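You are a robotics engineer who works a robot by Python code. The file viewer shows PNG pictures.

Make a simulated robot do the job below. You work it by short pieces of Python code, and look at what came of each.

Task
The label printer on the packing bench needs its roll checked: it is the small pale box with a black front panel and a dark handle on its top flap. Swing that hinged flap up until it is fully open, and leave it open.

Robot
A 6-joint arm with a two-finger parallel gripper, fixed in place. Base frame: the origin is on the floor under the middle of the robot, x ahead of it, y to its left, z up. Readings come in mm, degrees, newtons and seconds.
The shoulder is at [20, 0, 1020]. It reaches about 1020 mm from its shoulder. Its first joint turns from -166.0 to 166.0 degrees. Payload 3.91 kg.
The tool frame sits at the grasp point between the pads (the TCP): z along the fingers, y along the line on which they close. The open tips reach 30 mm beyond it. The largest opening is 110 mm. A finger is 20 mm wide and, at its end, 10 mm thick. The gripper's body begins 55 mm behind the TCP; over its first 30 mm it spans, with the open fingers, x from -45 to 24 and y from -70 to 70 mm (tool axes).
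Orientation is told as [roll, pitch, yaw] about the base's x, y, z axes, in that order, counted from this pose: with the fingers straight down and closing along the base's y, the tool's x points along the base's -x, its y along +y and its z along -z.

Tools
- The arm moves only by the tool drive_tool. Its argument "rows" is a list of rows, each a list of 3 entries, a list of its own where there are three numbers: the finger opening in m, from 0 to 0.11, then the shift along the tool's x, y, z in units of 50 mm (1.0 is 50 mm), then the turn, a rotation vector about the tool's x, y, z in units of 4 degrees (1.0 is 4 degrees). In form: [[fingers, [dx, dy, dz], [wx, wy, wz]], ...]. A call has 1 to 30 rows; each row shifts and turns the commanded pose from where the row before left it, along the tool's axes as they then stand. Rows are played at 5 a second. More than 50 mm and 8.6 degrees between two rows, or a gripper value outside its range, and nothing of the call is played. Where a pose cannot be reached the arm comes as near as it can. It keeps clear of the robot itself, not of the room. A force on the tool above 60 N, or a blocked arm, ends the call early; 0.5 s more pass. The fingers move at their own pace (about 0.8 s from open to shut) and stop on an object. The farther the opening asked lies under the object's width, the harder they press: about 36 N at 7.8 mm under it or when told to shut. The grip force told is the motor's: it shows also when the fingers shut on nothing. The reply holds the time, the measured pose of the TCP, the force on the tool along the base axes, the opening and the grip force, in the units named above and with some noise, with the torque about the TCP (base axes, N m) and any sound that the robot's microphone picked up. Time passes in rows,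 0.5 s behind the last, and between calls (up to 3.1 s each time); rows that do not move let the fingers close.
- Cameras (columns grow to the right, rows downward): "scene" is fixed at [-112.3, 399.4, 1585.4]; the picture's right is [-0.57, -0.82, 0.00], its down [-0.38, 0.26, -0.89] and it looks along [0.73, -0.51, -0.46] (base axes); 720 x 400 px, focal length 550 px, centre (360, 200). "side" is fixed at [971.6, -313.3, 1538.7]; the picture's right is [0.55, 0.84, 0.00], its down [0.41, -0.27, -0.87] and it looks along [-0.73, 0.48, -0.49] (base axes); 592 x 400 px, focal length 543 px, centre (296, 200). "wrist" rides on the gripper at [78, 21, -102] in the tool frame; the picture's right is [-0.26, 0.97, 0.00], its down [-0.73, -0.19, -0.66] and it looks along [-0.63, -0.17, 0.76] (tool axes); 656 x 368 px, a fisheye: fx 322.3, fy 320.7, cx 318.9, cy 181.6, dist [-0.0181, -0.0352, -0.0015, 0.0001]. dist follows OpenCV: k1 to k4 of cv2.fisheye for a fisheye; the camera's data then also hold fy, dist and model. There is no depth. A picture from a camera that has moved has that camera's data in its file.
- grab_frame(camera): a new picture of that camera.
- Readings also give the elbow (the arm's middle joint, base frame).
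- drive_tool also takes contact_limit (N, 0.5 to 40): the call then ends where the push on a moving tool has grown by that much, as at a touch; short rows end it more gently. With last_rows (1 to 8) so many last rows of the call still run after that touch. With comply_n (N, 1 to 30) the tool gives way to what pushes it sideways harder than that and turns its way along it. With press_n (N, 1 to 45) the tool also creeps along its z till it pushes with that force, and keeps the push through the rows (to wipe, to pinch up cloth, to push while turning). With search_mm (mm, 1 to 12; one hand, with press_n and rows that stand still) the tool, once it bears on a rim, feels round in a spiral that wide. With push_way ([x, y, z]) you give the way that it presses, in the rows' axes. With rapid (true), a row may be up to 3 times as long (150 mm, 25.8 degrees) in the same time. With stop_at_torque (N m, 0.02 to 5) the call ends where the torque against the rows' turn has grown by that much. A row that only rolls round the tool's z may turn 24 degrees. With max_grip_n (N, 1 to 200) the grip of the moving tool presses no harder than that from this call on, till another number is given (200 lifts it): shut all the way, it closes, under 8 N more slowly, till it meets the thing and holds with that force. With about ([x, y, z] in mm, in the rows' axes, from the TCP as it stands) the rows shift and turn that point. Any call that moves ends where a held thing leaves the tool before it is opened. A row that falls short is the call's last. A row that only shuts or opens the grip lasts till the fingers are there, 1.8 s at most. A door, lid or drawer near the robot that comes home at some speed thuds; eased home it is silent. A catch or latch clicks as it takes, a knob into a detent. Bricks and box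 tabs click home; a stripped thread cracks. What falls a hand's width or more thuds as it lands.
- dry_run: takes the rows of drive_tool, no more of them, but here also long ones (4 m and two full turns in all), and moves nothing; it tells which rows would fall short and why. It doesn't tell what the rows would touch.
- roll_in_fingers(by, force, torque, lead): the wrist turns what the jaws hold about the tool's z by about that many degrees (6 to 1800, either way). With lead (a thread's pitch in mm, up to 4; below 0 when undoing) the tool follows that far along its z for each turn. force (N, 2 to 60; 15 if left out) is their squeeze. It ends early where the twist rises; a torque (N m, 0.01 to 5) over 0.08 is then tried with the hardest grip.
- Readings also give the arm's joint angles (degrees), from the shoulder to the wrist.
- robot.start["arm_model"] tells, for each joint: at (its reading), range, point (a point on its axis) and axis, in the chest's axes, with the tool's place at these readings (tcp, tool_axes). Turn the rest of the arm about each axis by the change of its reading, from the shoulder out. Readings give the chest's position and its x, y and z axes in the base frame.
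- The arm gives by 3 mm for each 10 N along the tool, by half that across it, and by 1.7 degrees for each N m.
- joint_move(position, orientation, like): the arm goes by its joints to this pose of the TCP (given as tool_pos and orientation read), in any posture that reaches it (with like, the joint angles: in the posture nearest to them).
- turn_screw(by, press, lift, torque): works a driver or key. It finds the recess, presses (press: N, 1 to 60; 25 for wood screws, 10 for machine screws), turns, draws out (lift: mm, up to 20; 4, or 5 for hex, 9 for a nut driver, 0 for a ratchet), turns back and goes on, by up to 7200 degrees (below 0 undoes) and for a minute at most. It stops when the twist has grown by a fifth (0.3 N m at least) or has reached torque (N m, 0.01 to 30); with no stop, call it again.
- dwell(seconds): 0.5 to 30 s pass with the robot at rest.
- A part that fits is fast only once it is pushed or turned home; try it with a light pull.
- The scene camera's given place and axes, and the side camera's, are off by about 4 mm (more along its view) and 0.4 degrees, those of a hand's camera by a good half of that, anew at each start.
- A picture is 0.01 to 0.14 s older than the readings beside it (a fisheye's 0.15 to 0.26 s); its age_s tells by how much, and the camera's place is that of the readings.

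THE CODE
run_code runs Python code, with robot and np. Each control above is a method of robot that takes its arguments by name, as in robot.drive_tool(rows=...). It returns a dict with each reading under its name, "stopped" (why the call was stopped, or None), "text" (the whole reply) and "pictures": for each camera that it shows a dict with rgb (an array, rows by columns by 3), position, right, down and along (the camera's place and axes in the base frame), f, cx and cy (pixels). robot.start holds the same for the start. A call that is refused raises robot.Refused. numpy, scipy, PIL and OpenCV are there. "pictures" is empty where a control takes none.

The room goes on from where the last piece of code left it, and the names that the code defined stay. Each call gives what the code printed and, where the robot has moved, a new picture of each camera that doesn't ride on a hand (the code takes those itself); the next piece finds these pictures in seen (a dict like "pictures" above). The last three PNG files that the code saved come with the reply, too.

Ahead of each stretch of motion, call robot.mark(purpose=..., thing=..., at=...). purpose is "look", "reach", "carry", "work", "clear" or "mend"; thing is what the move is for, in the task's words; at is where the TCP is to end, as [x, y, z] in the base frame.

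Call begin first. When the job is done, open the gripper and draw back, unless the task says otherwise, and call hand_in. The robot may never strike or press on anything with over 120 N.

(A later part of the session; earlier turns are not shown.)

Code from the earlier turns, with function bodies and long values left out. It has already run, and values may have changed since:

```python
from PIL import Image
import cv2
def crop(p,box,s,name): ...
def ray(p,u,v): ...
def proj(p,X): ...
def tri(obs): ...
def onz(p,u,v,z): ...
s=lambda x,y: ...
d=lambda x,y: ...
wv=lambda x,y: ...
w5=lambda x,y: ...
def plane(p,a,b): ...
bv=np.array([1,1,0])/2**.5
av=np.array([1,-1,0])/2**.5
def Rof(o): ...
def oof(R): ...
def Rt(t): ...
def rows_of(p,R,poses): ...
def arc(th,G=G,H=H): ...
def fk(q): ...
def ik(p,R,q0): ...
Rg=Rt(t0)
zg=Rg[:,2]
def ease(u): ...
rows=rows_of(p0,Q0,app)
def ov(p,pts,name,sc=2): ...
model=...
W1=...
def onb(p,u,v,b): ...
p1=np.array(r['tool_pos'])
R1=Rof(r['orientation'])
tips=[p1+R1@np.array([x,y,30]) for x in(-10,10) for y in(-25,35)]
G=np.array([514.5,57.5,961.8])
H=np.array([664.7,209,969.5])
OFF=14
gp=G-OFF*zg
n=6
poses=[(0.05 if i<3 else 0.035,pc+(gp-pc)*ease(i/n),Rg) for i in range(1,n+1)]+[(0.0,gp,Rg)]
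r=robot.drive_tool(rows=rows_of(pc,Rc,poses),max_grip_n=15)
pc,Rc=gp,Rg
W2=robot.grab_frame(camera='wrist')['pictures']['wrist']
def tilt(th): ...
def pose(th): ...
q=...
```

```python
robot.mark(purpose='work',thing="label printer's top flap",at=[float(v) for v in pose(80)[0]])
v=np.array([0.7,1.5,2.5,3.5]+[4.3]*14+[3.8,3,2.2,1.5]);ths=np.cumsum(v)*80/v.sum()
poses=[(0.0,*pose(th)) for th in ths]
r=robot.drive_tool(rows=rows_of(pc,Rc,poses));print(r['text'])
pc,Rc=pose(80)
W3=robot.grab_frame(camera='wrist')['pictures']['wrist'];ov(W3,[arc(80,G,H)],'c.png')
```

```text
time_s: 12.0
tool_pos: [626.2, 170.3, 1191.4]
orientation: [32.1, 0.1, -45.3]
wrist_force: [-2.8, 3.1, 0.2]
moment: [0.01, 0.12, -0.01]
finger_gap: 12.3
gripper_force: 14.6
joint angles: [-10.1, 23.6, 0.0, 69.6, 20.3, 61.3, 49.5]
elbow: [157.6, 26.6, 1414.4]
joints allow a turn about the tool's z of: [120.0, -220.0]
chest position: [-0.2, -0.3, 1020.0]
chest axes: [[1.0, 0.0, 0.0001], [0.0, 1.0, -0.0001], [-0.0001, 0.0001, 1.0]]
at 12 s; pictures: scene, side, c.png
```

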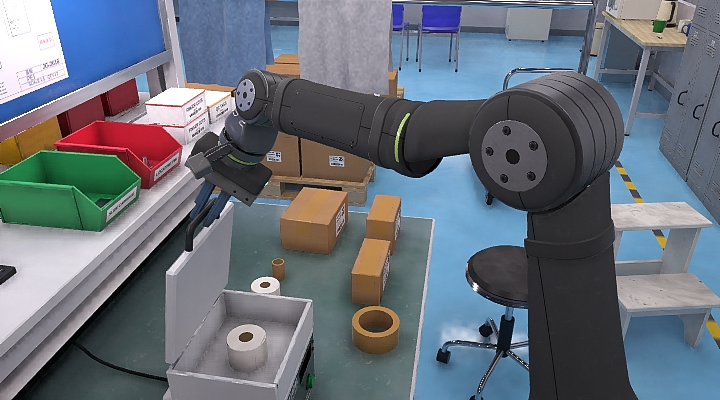

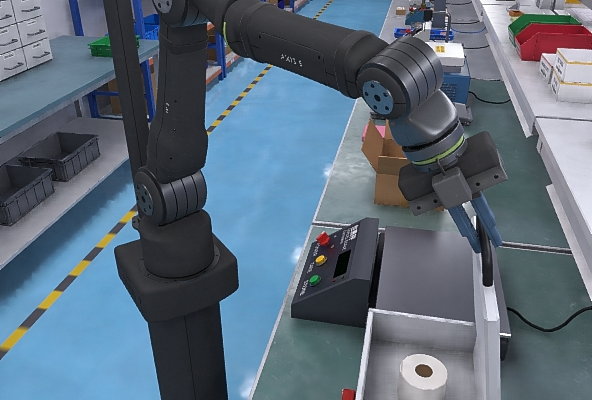

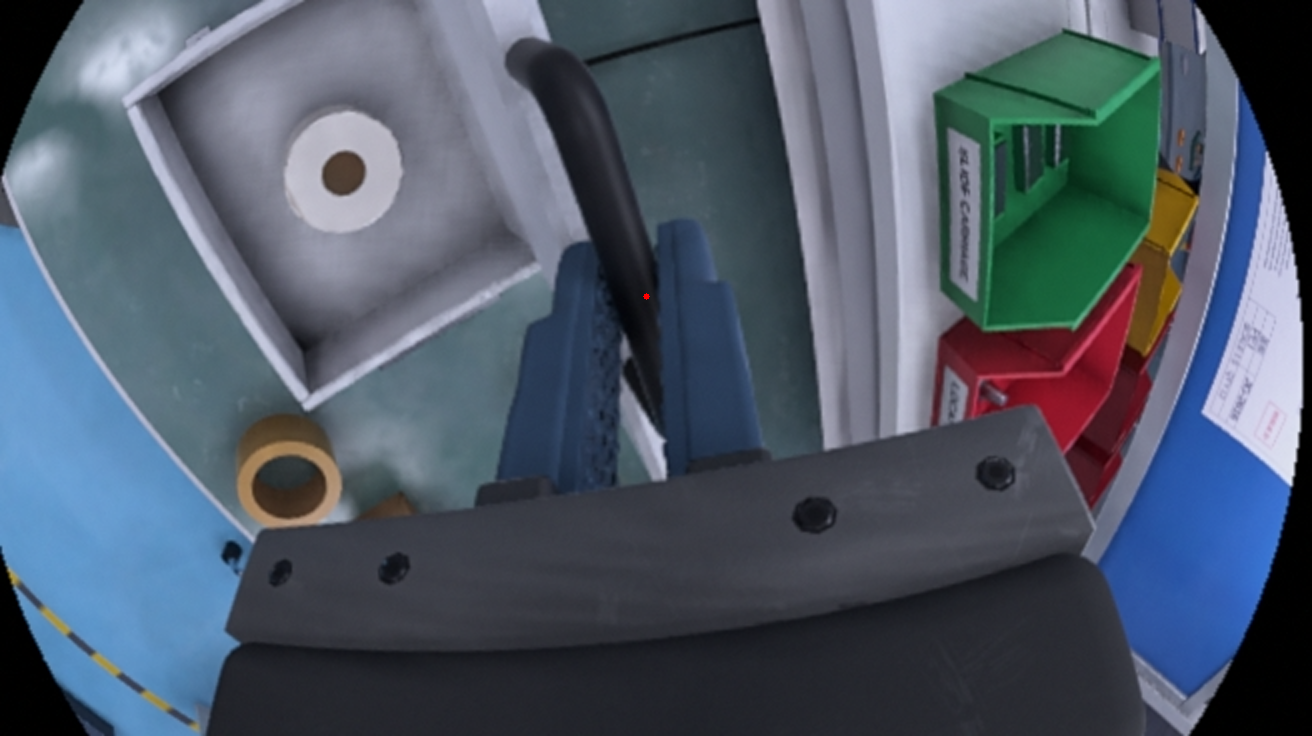

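```python
robot.mark(purpose='work',thing="label printer's top flap",at=[float(v) for v in pose(108)[0]])
ths=np.arange(81.5,124,1.5)
poses=[(0.0,*pose(th)) for th in ths]
r=robot.drive_tool(rows=rows_of(pc,Rc,poses),contact_limit=7);print(r['text'])
def state(r):
    p=np.array(r['tool_pos']);R=Rof(r['orientation']);B=p+OFF*R[:,2]-H
    ang=np.degrees(np.arctan2(B[2],-B@bv))-np.degrees(np.arctan2((G-H)[2],-(G-H)@bv))
    rad=B/np.linalg.norm(B);tan=np.cross(-av,rad);F=np.array(r['wrist_force'])
    print('angle',ang,'radius',np.linalg.norm(B),'Ft',F@tan,'Fr',F@rad,'Fa',F@av);return ang
ang=state(r)
W4=robot.grab_frame(camera='wrist')['pictures']['wrist'];ov(W4,[arc(ang,G,H)],'c.png')
```

```text
time_s: 14.9
tool_pos: [661.5, 206.0, 1195.8]
orientation: [25.7, 0.1, -45.3]
wrist_force: [-1.3, -1.5, -0.5]
moment: [-0.02, 0.01, 0.02]
finger_gap: 12.2
gripper_force: 14.9
joint angles: [-13.8, 31.5, 0.0, 56.0, 13.7, 70.6, 57.1]
elbow: [208.1, 44.3, 1394.4]
joints allow a turn about the tool's z of: [110.0, -230.0]
chest position: [-0.1, -0.4, 1020.0]
chest axes: [[1.0, 0.0, 0.0], [0.0, 1.0, 0.0], [0.0, 0.0, 1.0]]
stopped in row 10: the force on the tool changed by as much as was asked; the commanded pose now lies on the row's line, as far along as the tool got
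angle 92.51949685316248 radius 213.6916421857789 Ft -1.9758891606858546 Fr -0.5157036908420484 Fa 0.14142135623730945
at 15 s; pictures: scene, side, c.png
```

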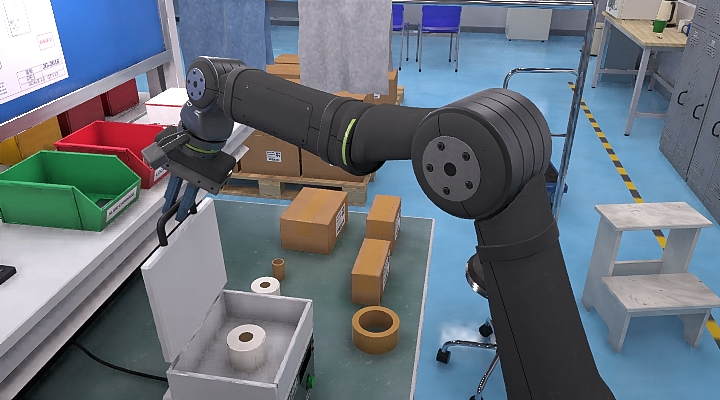

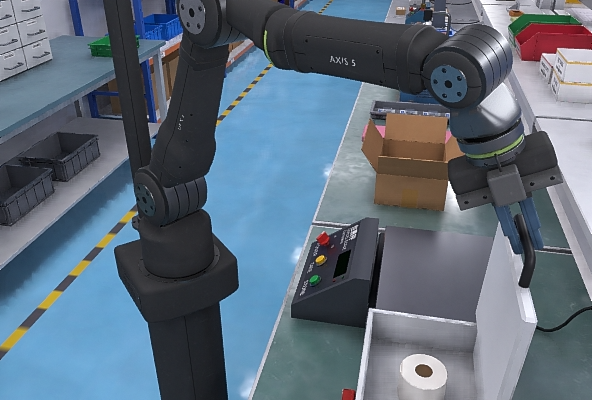

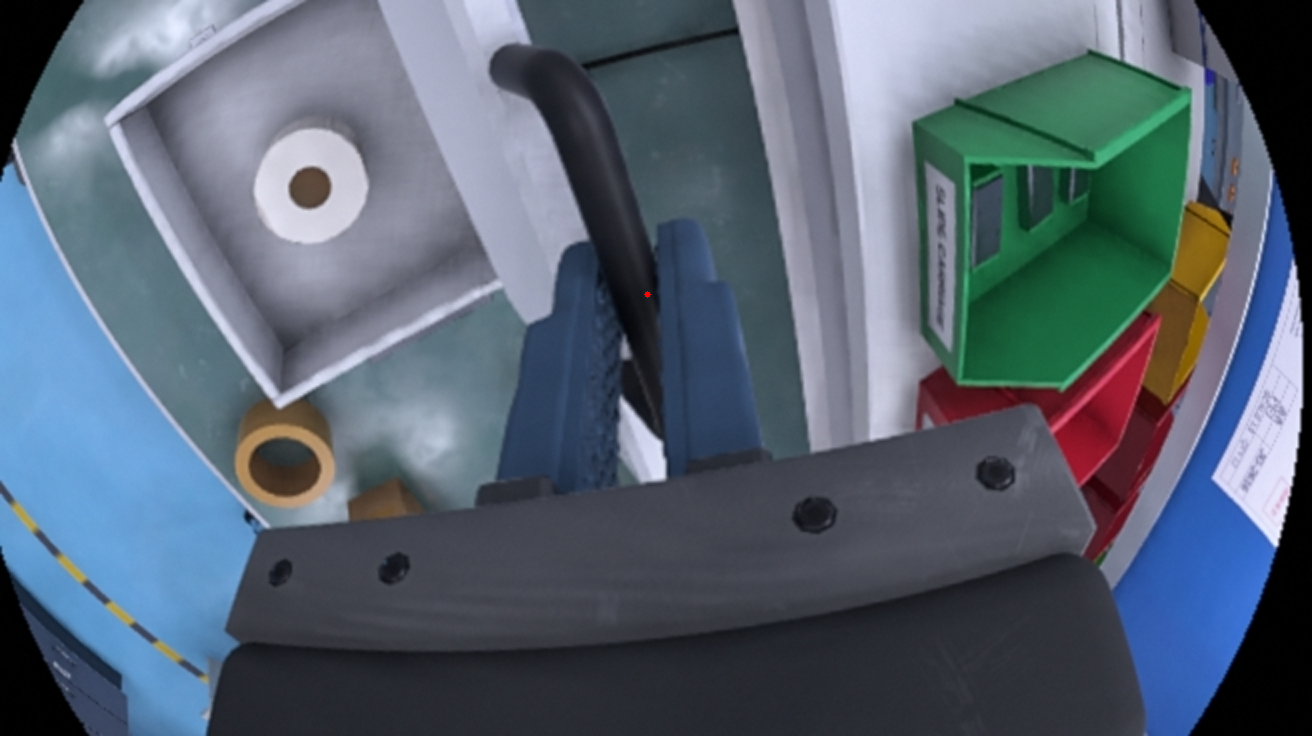

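```python
corn=np.array([[464,158.5,968.5],[615.6,8.5,968.5],[588,282.5,968.5],[740,132.5,968.5]])
mp=[arc(ang,c,H) for c in corn]+[arc(ang,G+k*47*av,H) for k in(-1,1)]
S4,D4=seen['scene'],seen['side']
for k,nm,box in (('scene','a.png',(120,170,330,400)),('side','b.png',(400,190,592,400))):
    ov(seen[k],mp,nm,5);Image.open(nm).crop([5*x for x in box]).save(nm)
```

```text
at 15 s; pictures: a.png, b.png
```

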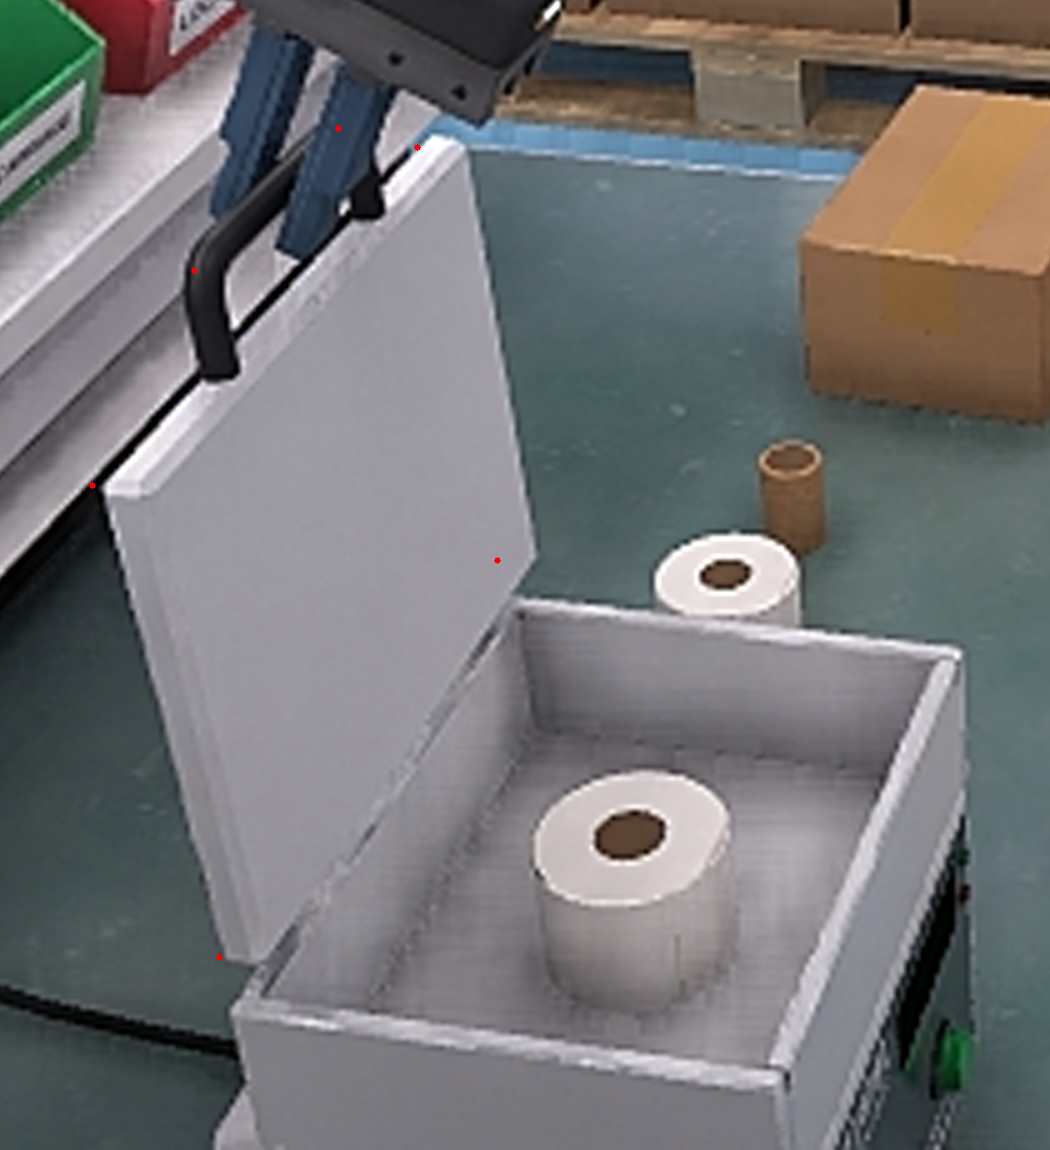

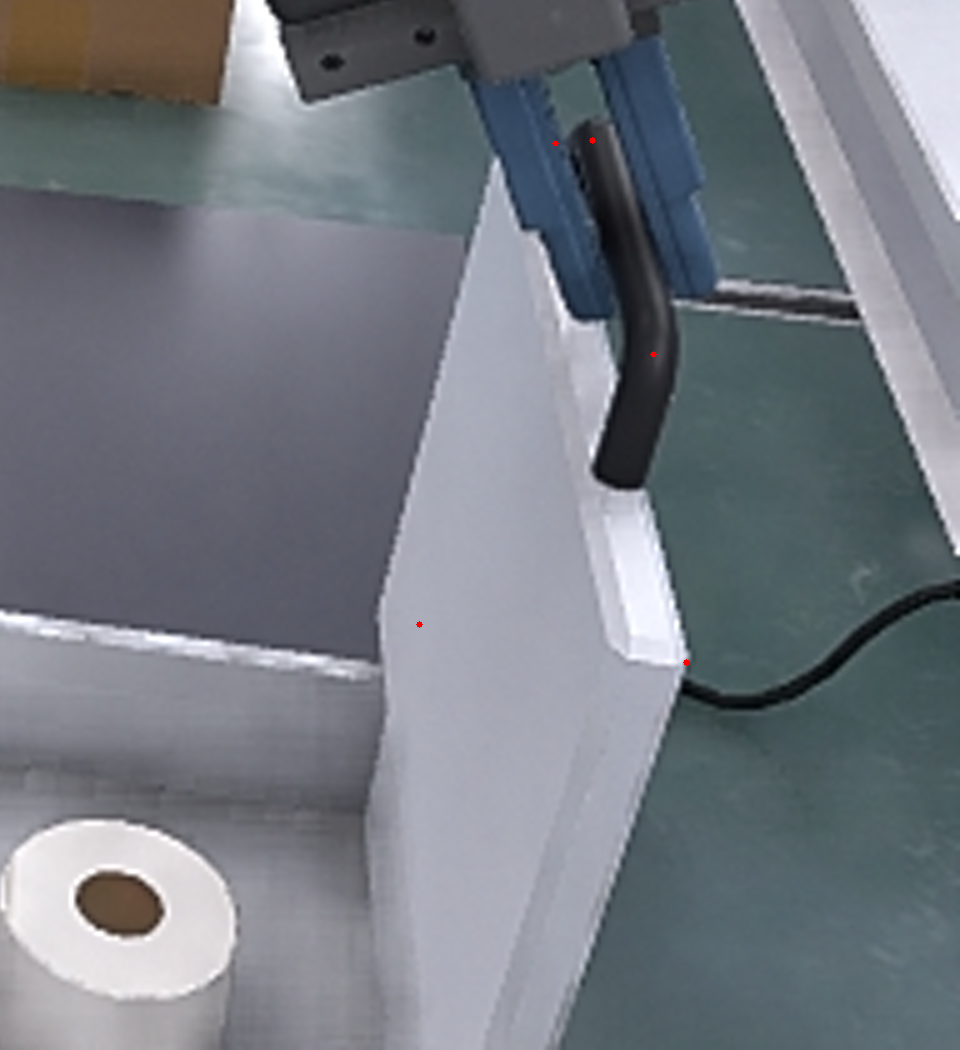

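```python
robot.mark(purpose='work',thing="label printer's top flap",at=[float(v) for v in pose(94)[0]])
pc,Rc=pose(ang)
ths=ang+np.cumsum([0.5]*8+[1.0]*2+[1.3]*18)
poses=[(0.0,*pose(th)) for th in ths]
r=robot.drive_tool(rows=rows_of(pc,Rc,poses),contact_limit=10);print(r['text'])
ang2=state(r)
W5=robot.grab_frame(camera='wrist')['pictures']['wrist'];ov(W5,[arc(ang2,G,H)],'c.png')
```

```text
time_s: 15.9
tool_pos: [661.6, 206.0, 1195.8]
orientation: [25.3, 0.2, -45.2]
wrist_force: [-1.0, -0.6, 0.4]
moment: [-0.02, 0.04, -0.03]
finger_gap: 12.2
gripper_force: 14.6
joint angles: [-13.9, 31.8, 0.0, 55.5, 13.5, 71.3, 57.1]
elbow: [211.7, 47.9, 1394.2]
joints allow a turn about the tool's z of: [110.0, -230.0]
chest position: [-0.1, -0.4, 1020.0]
chest axes: [[1.0, 0.0, 0.0], [0.0, 1.0, 0.0], [0.0, 0.0, 1.0]]
stopped in row 3: the force on the tool changed by as much as was asked; the commanded pose now lies on the row's line, as far along as the tool got
angle 92.51491414463676 radius 213.6494672643064 Ft -1.1344623849482807 Fr 0.3912699737959848 Fa -0.282842712474619
at 16 s; pictures: scene, side, c.png
```

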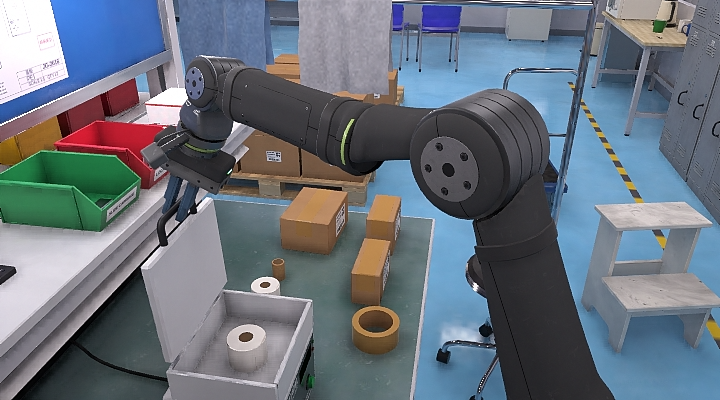

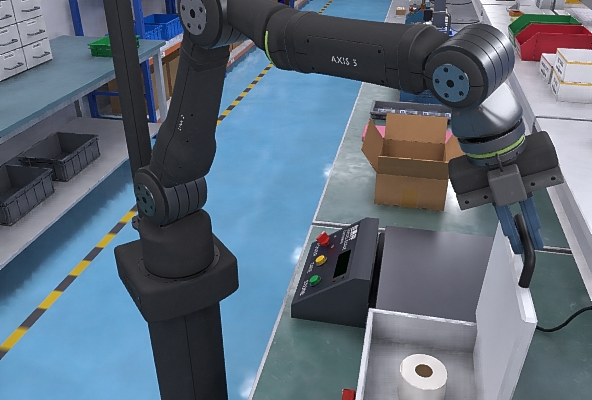

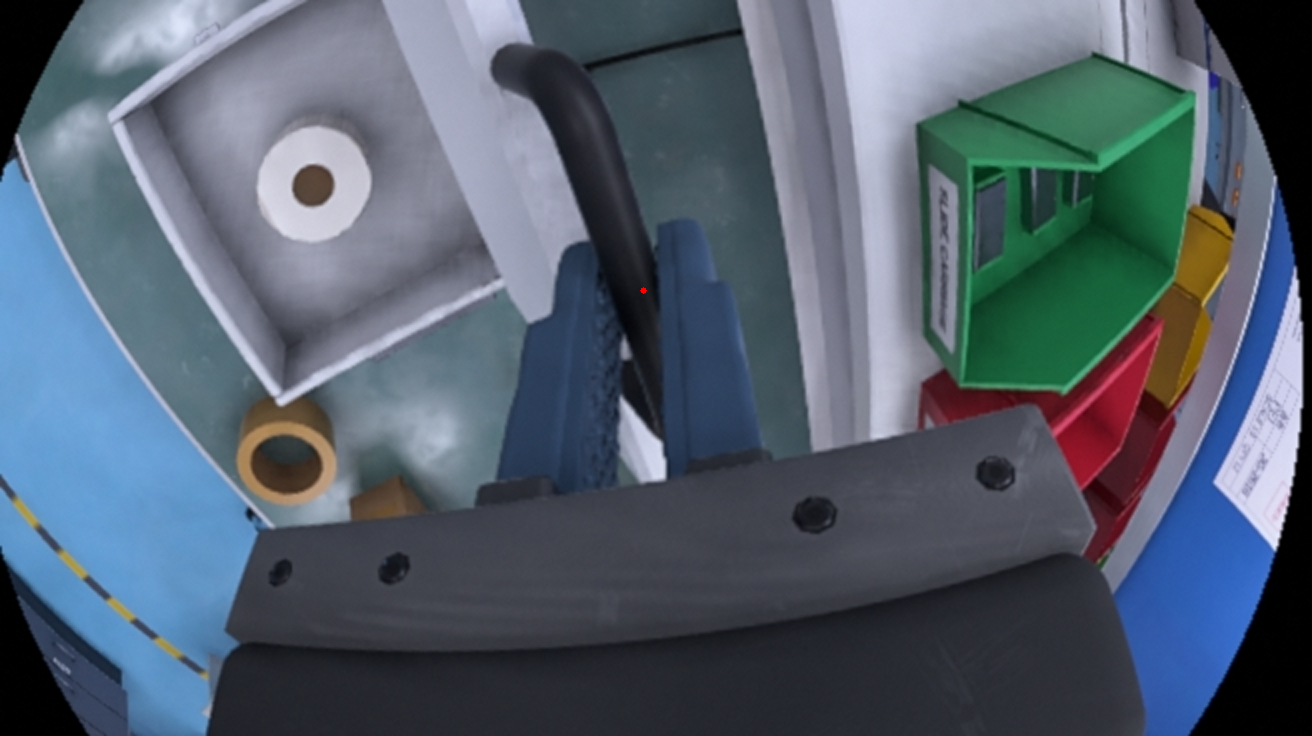

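```python
pc=np.array(r['tool_pos']);Rc=Rof(r['orientation'])
robot.mark(purpose='clear',thing="dark handle on the label printer's top flap",at=[float(v) for v in pc-120*Rc[:,2]])
rows=[[0.036,[0,0,0],[0,0,0]]]+[[g,[0,0,-dz/50],[0,0,0]] for g,dz in zip([.036,.036,.036,.036,.06,.08,.08,.08],[5,12,19,24,24,19,12,5])]
r=robot.drive_tool(rows=rows);print(r['text'])
W6=robot.grab_frame(camera='wrist')['pictures']['wrist'];ov(W6,[arc(ang2,G,H)],'c.png')
for k,nm,box in (('scene','a.png',(120,170,330,400)),('side','b.png',(400,190,592,400))):
    ov(robot.grab_frame(camera=k)['pictures'][k],mp,nm,5);Image.open(nm).crop([5*x for x in box]).save(nm)
```

```text
time_s: 18.4
tool_pos: [626.2, 171.1, 1304.1]
orientation: [25.5, 0.1, -45.3]
wrist_force: [0.0, 0.9, 0.2]
moment: [-0.02, 0.0, -0.01]
finger_gap: 79.5
gripper_force: 0.0
joint angles: [-11.2, 26.7, 0.0, 47.5, 13.9, 84.5, 57.7]
elbow: [180.1, 30.3, 1410.0]
joints allow a turn about the tool's z of: [110.0, -230.0]
chest position: [-0.1, -0.4, 1020.0]
chest axes: [[1.0, 0.0, 0.0], [0.0, 1.0, 0.0], [0.0, 0.0, 1.0]]
at 18 s; pictures: scene, side, c.png, a.png, b.png
```

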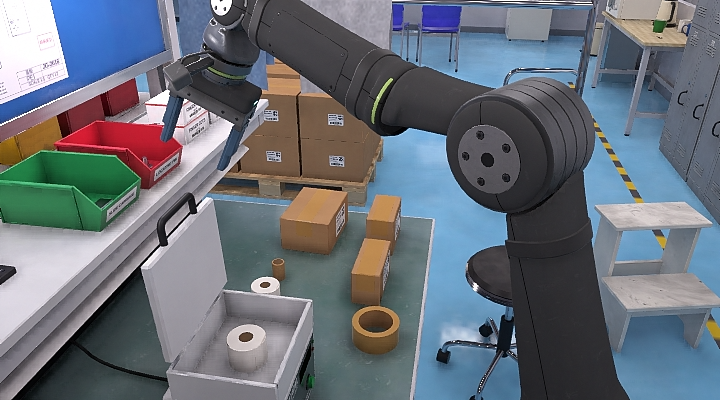

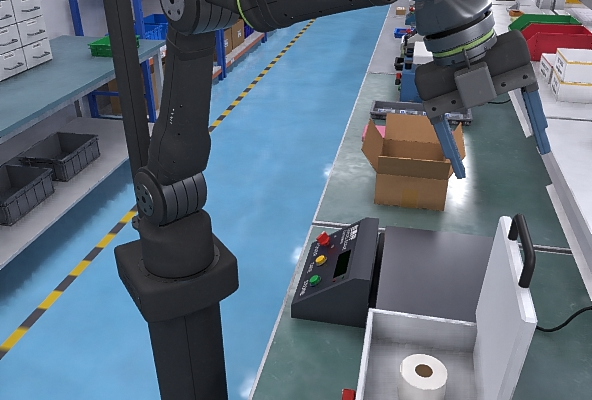

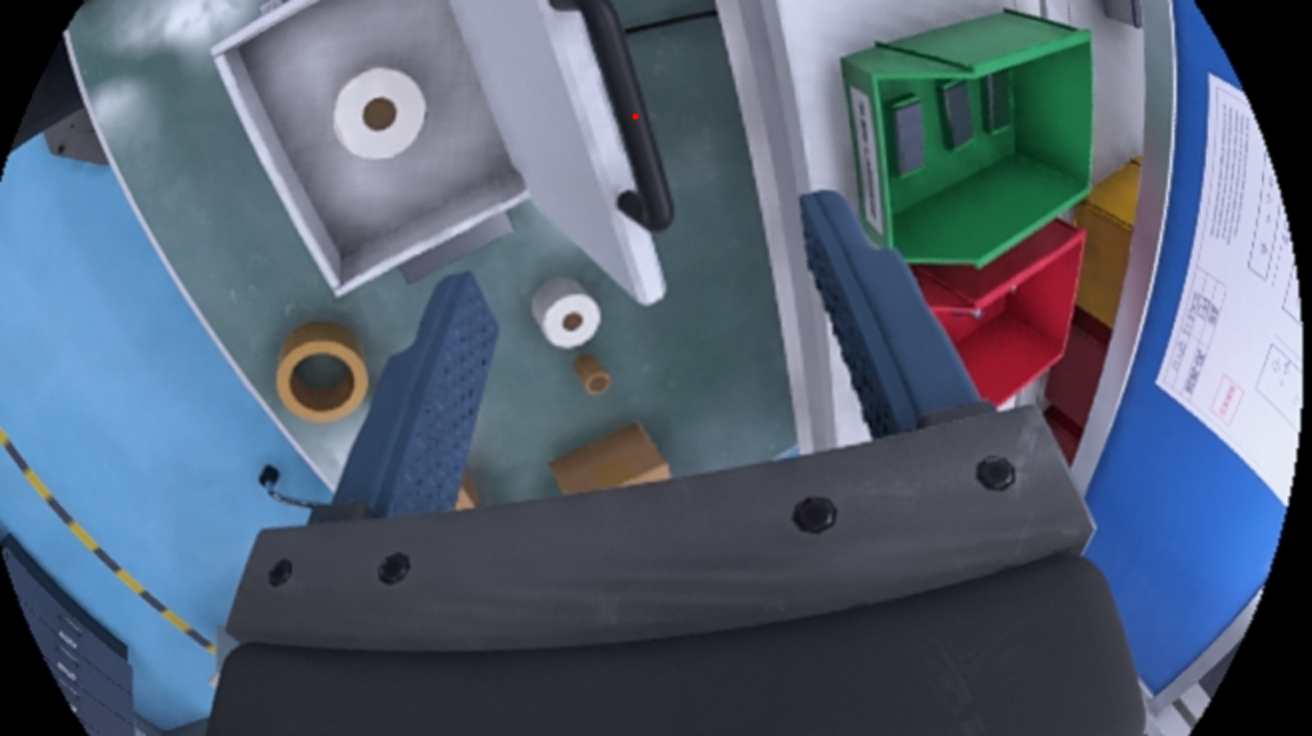

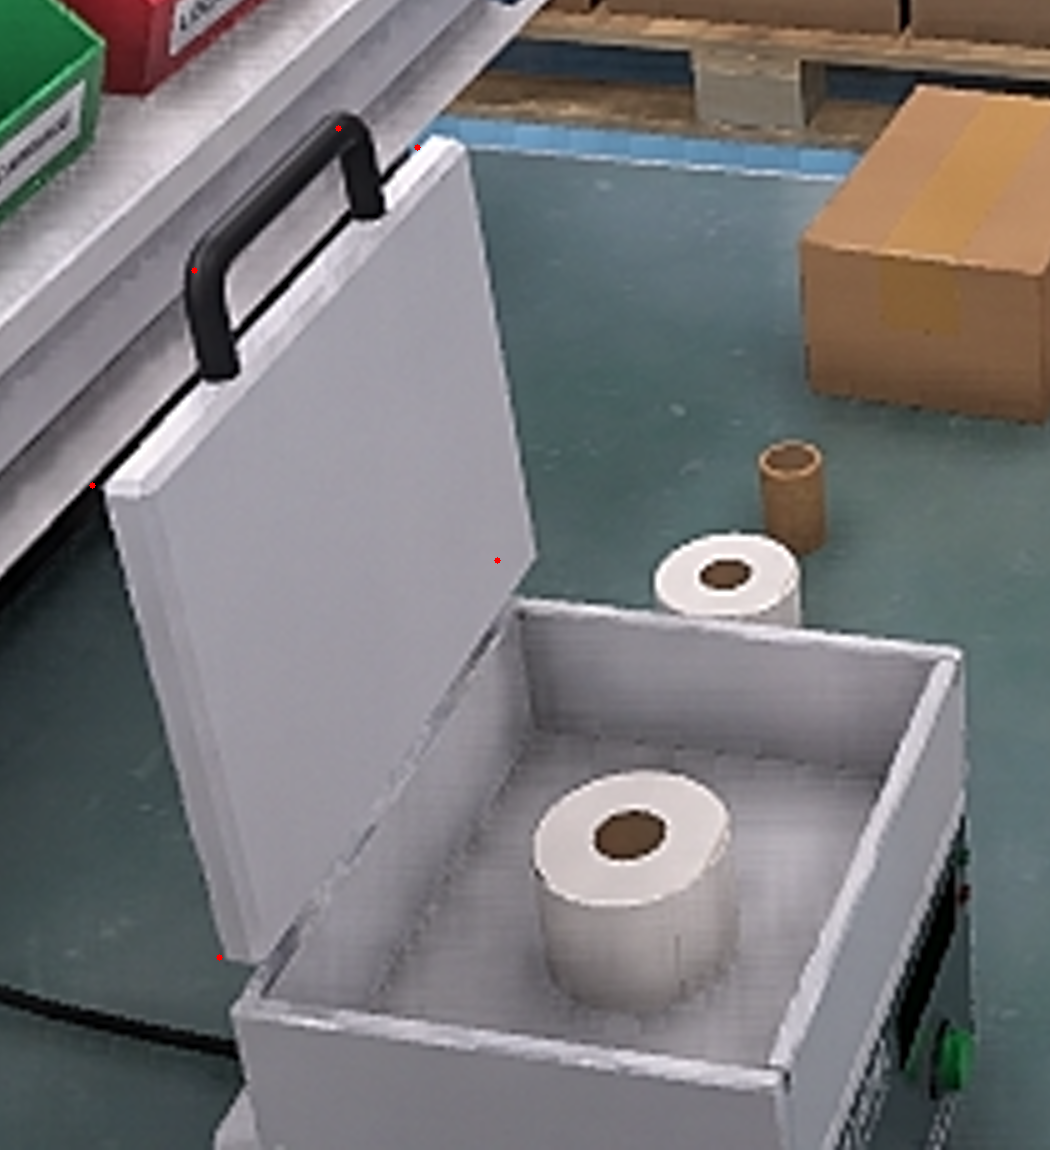

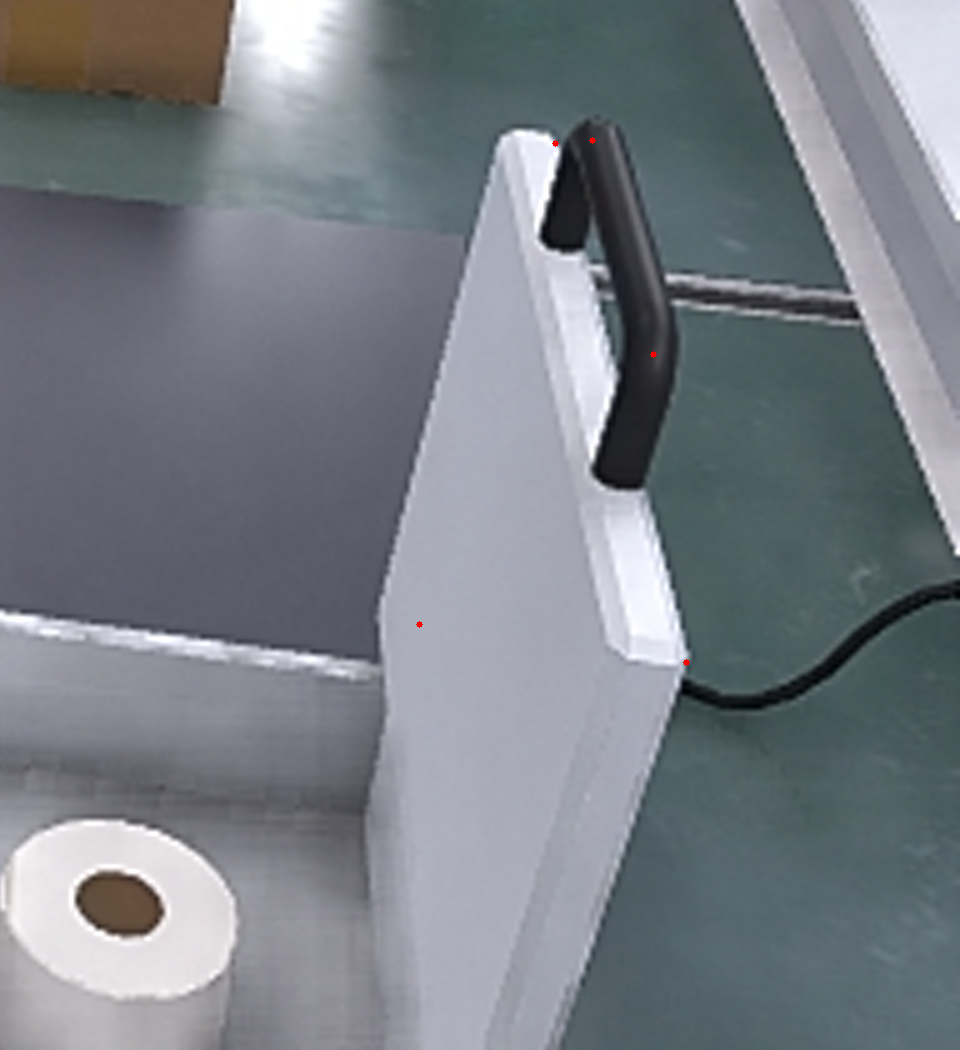

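Request:
hand_in()

```text
Handed in.
```

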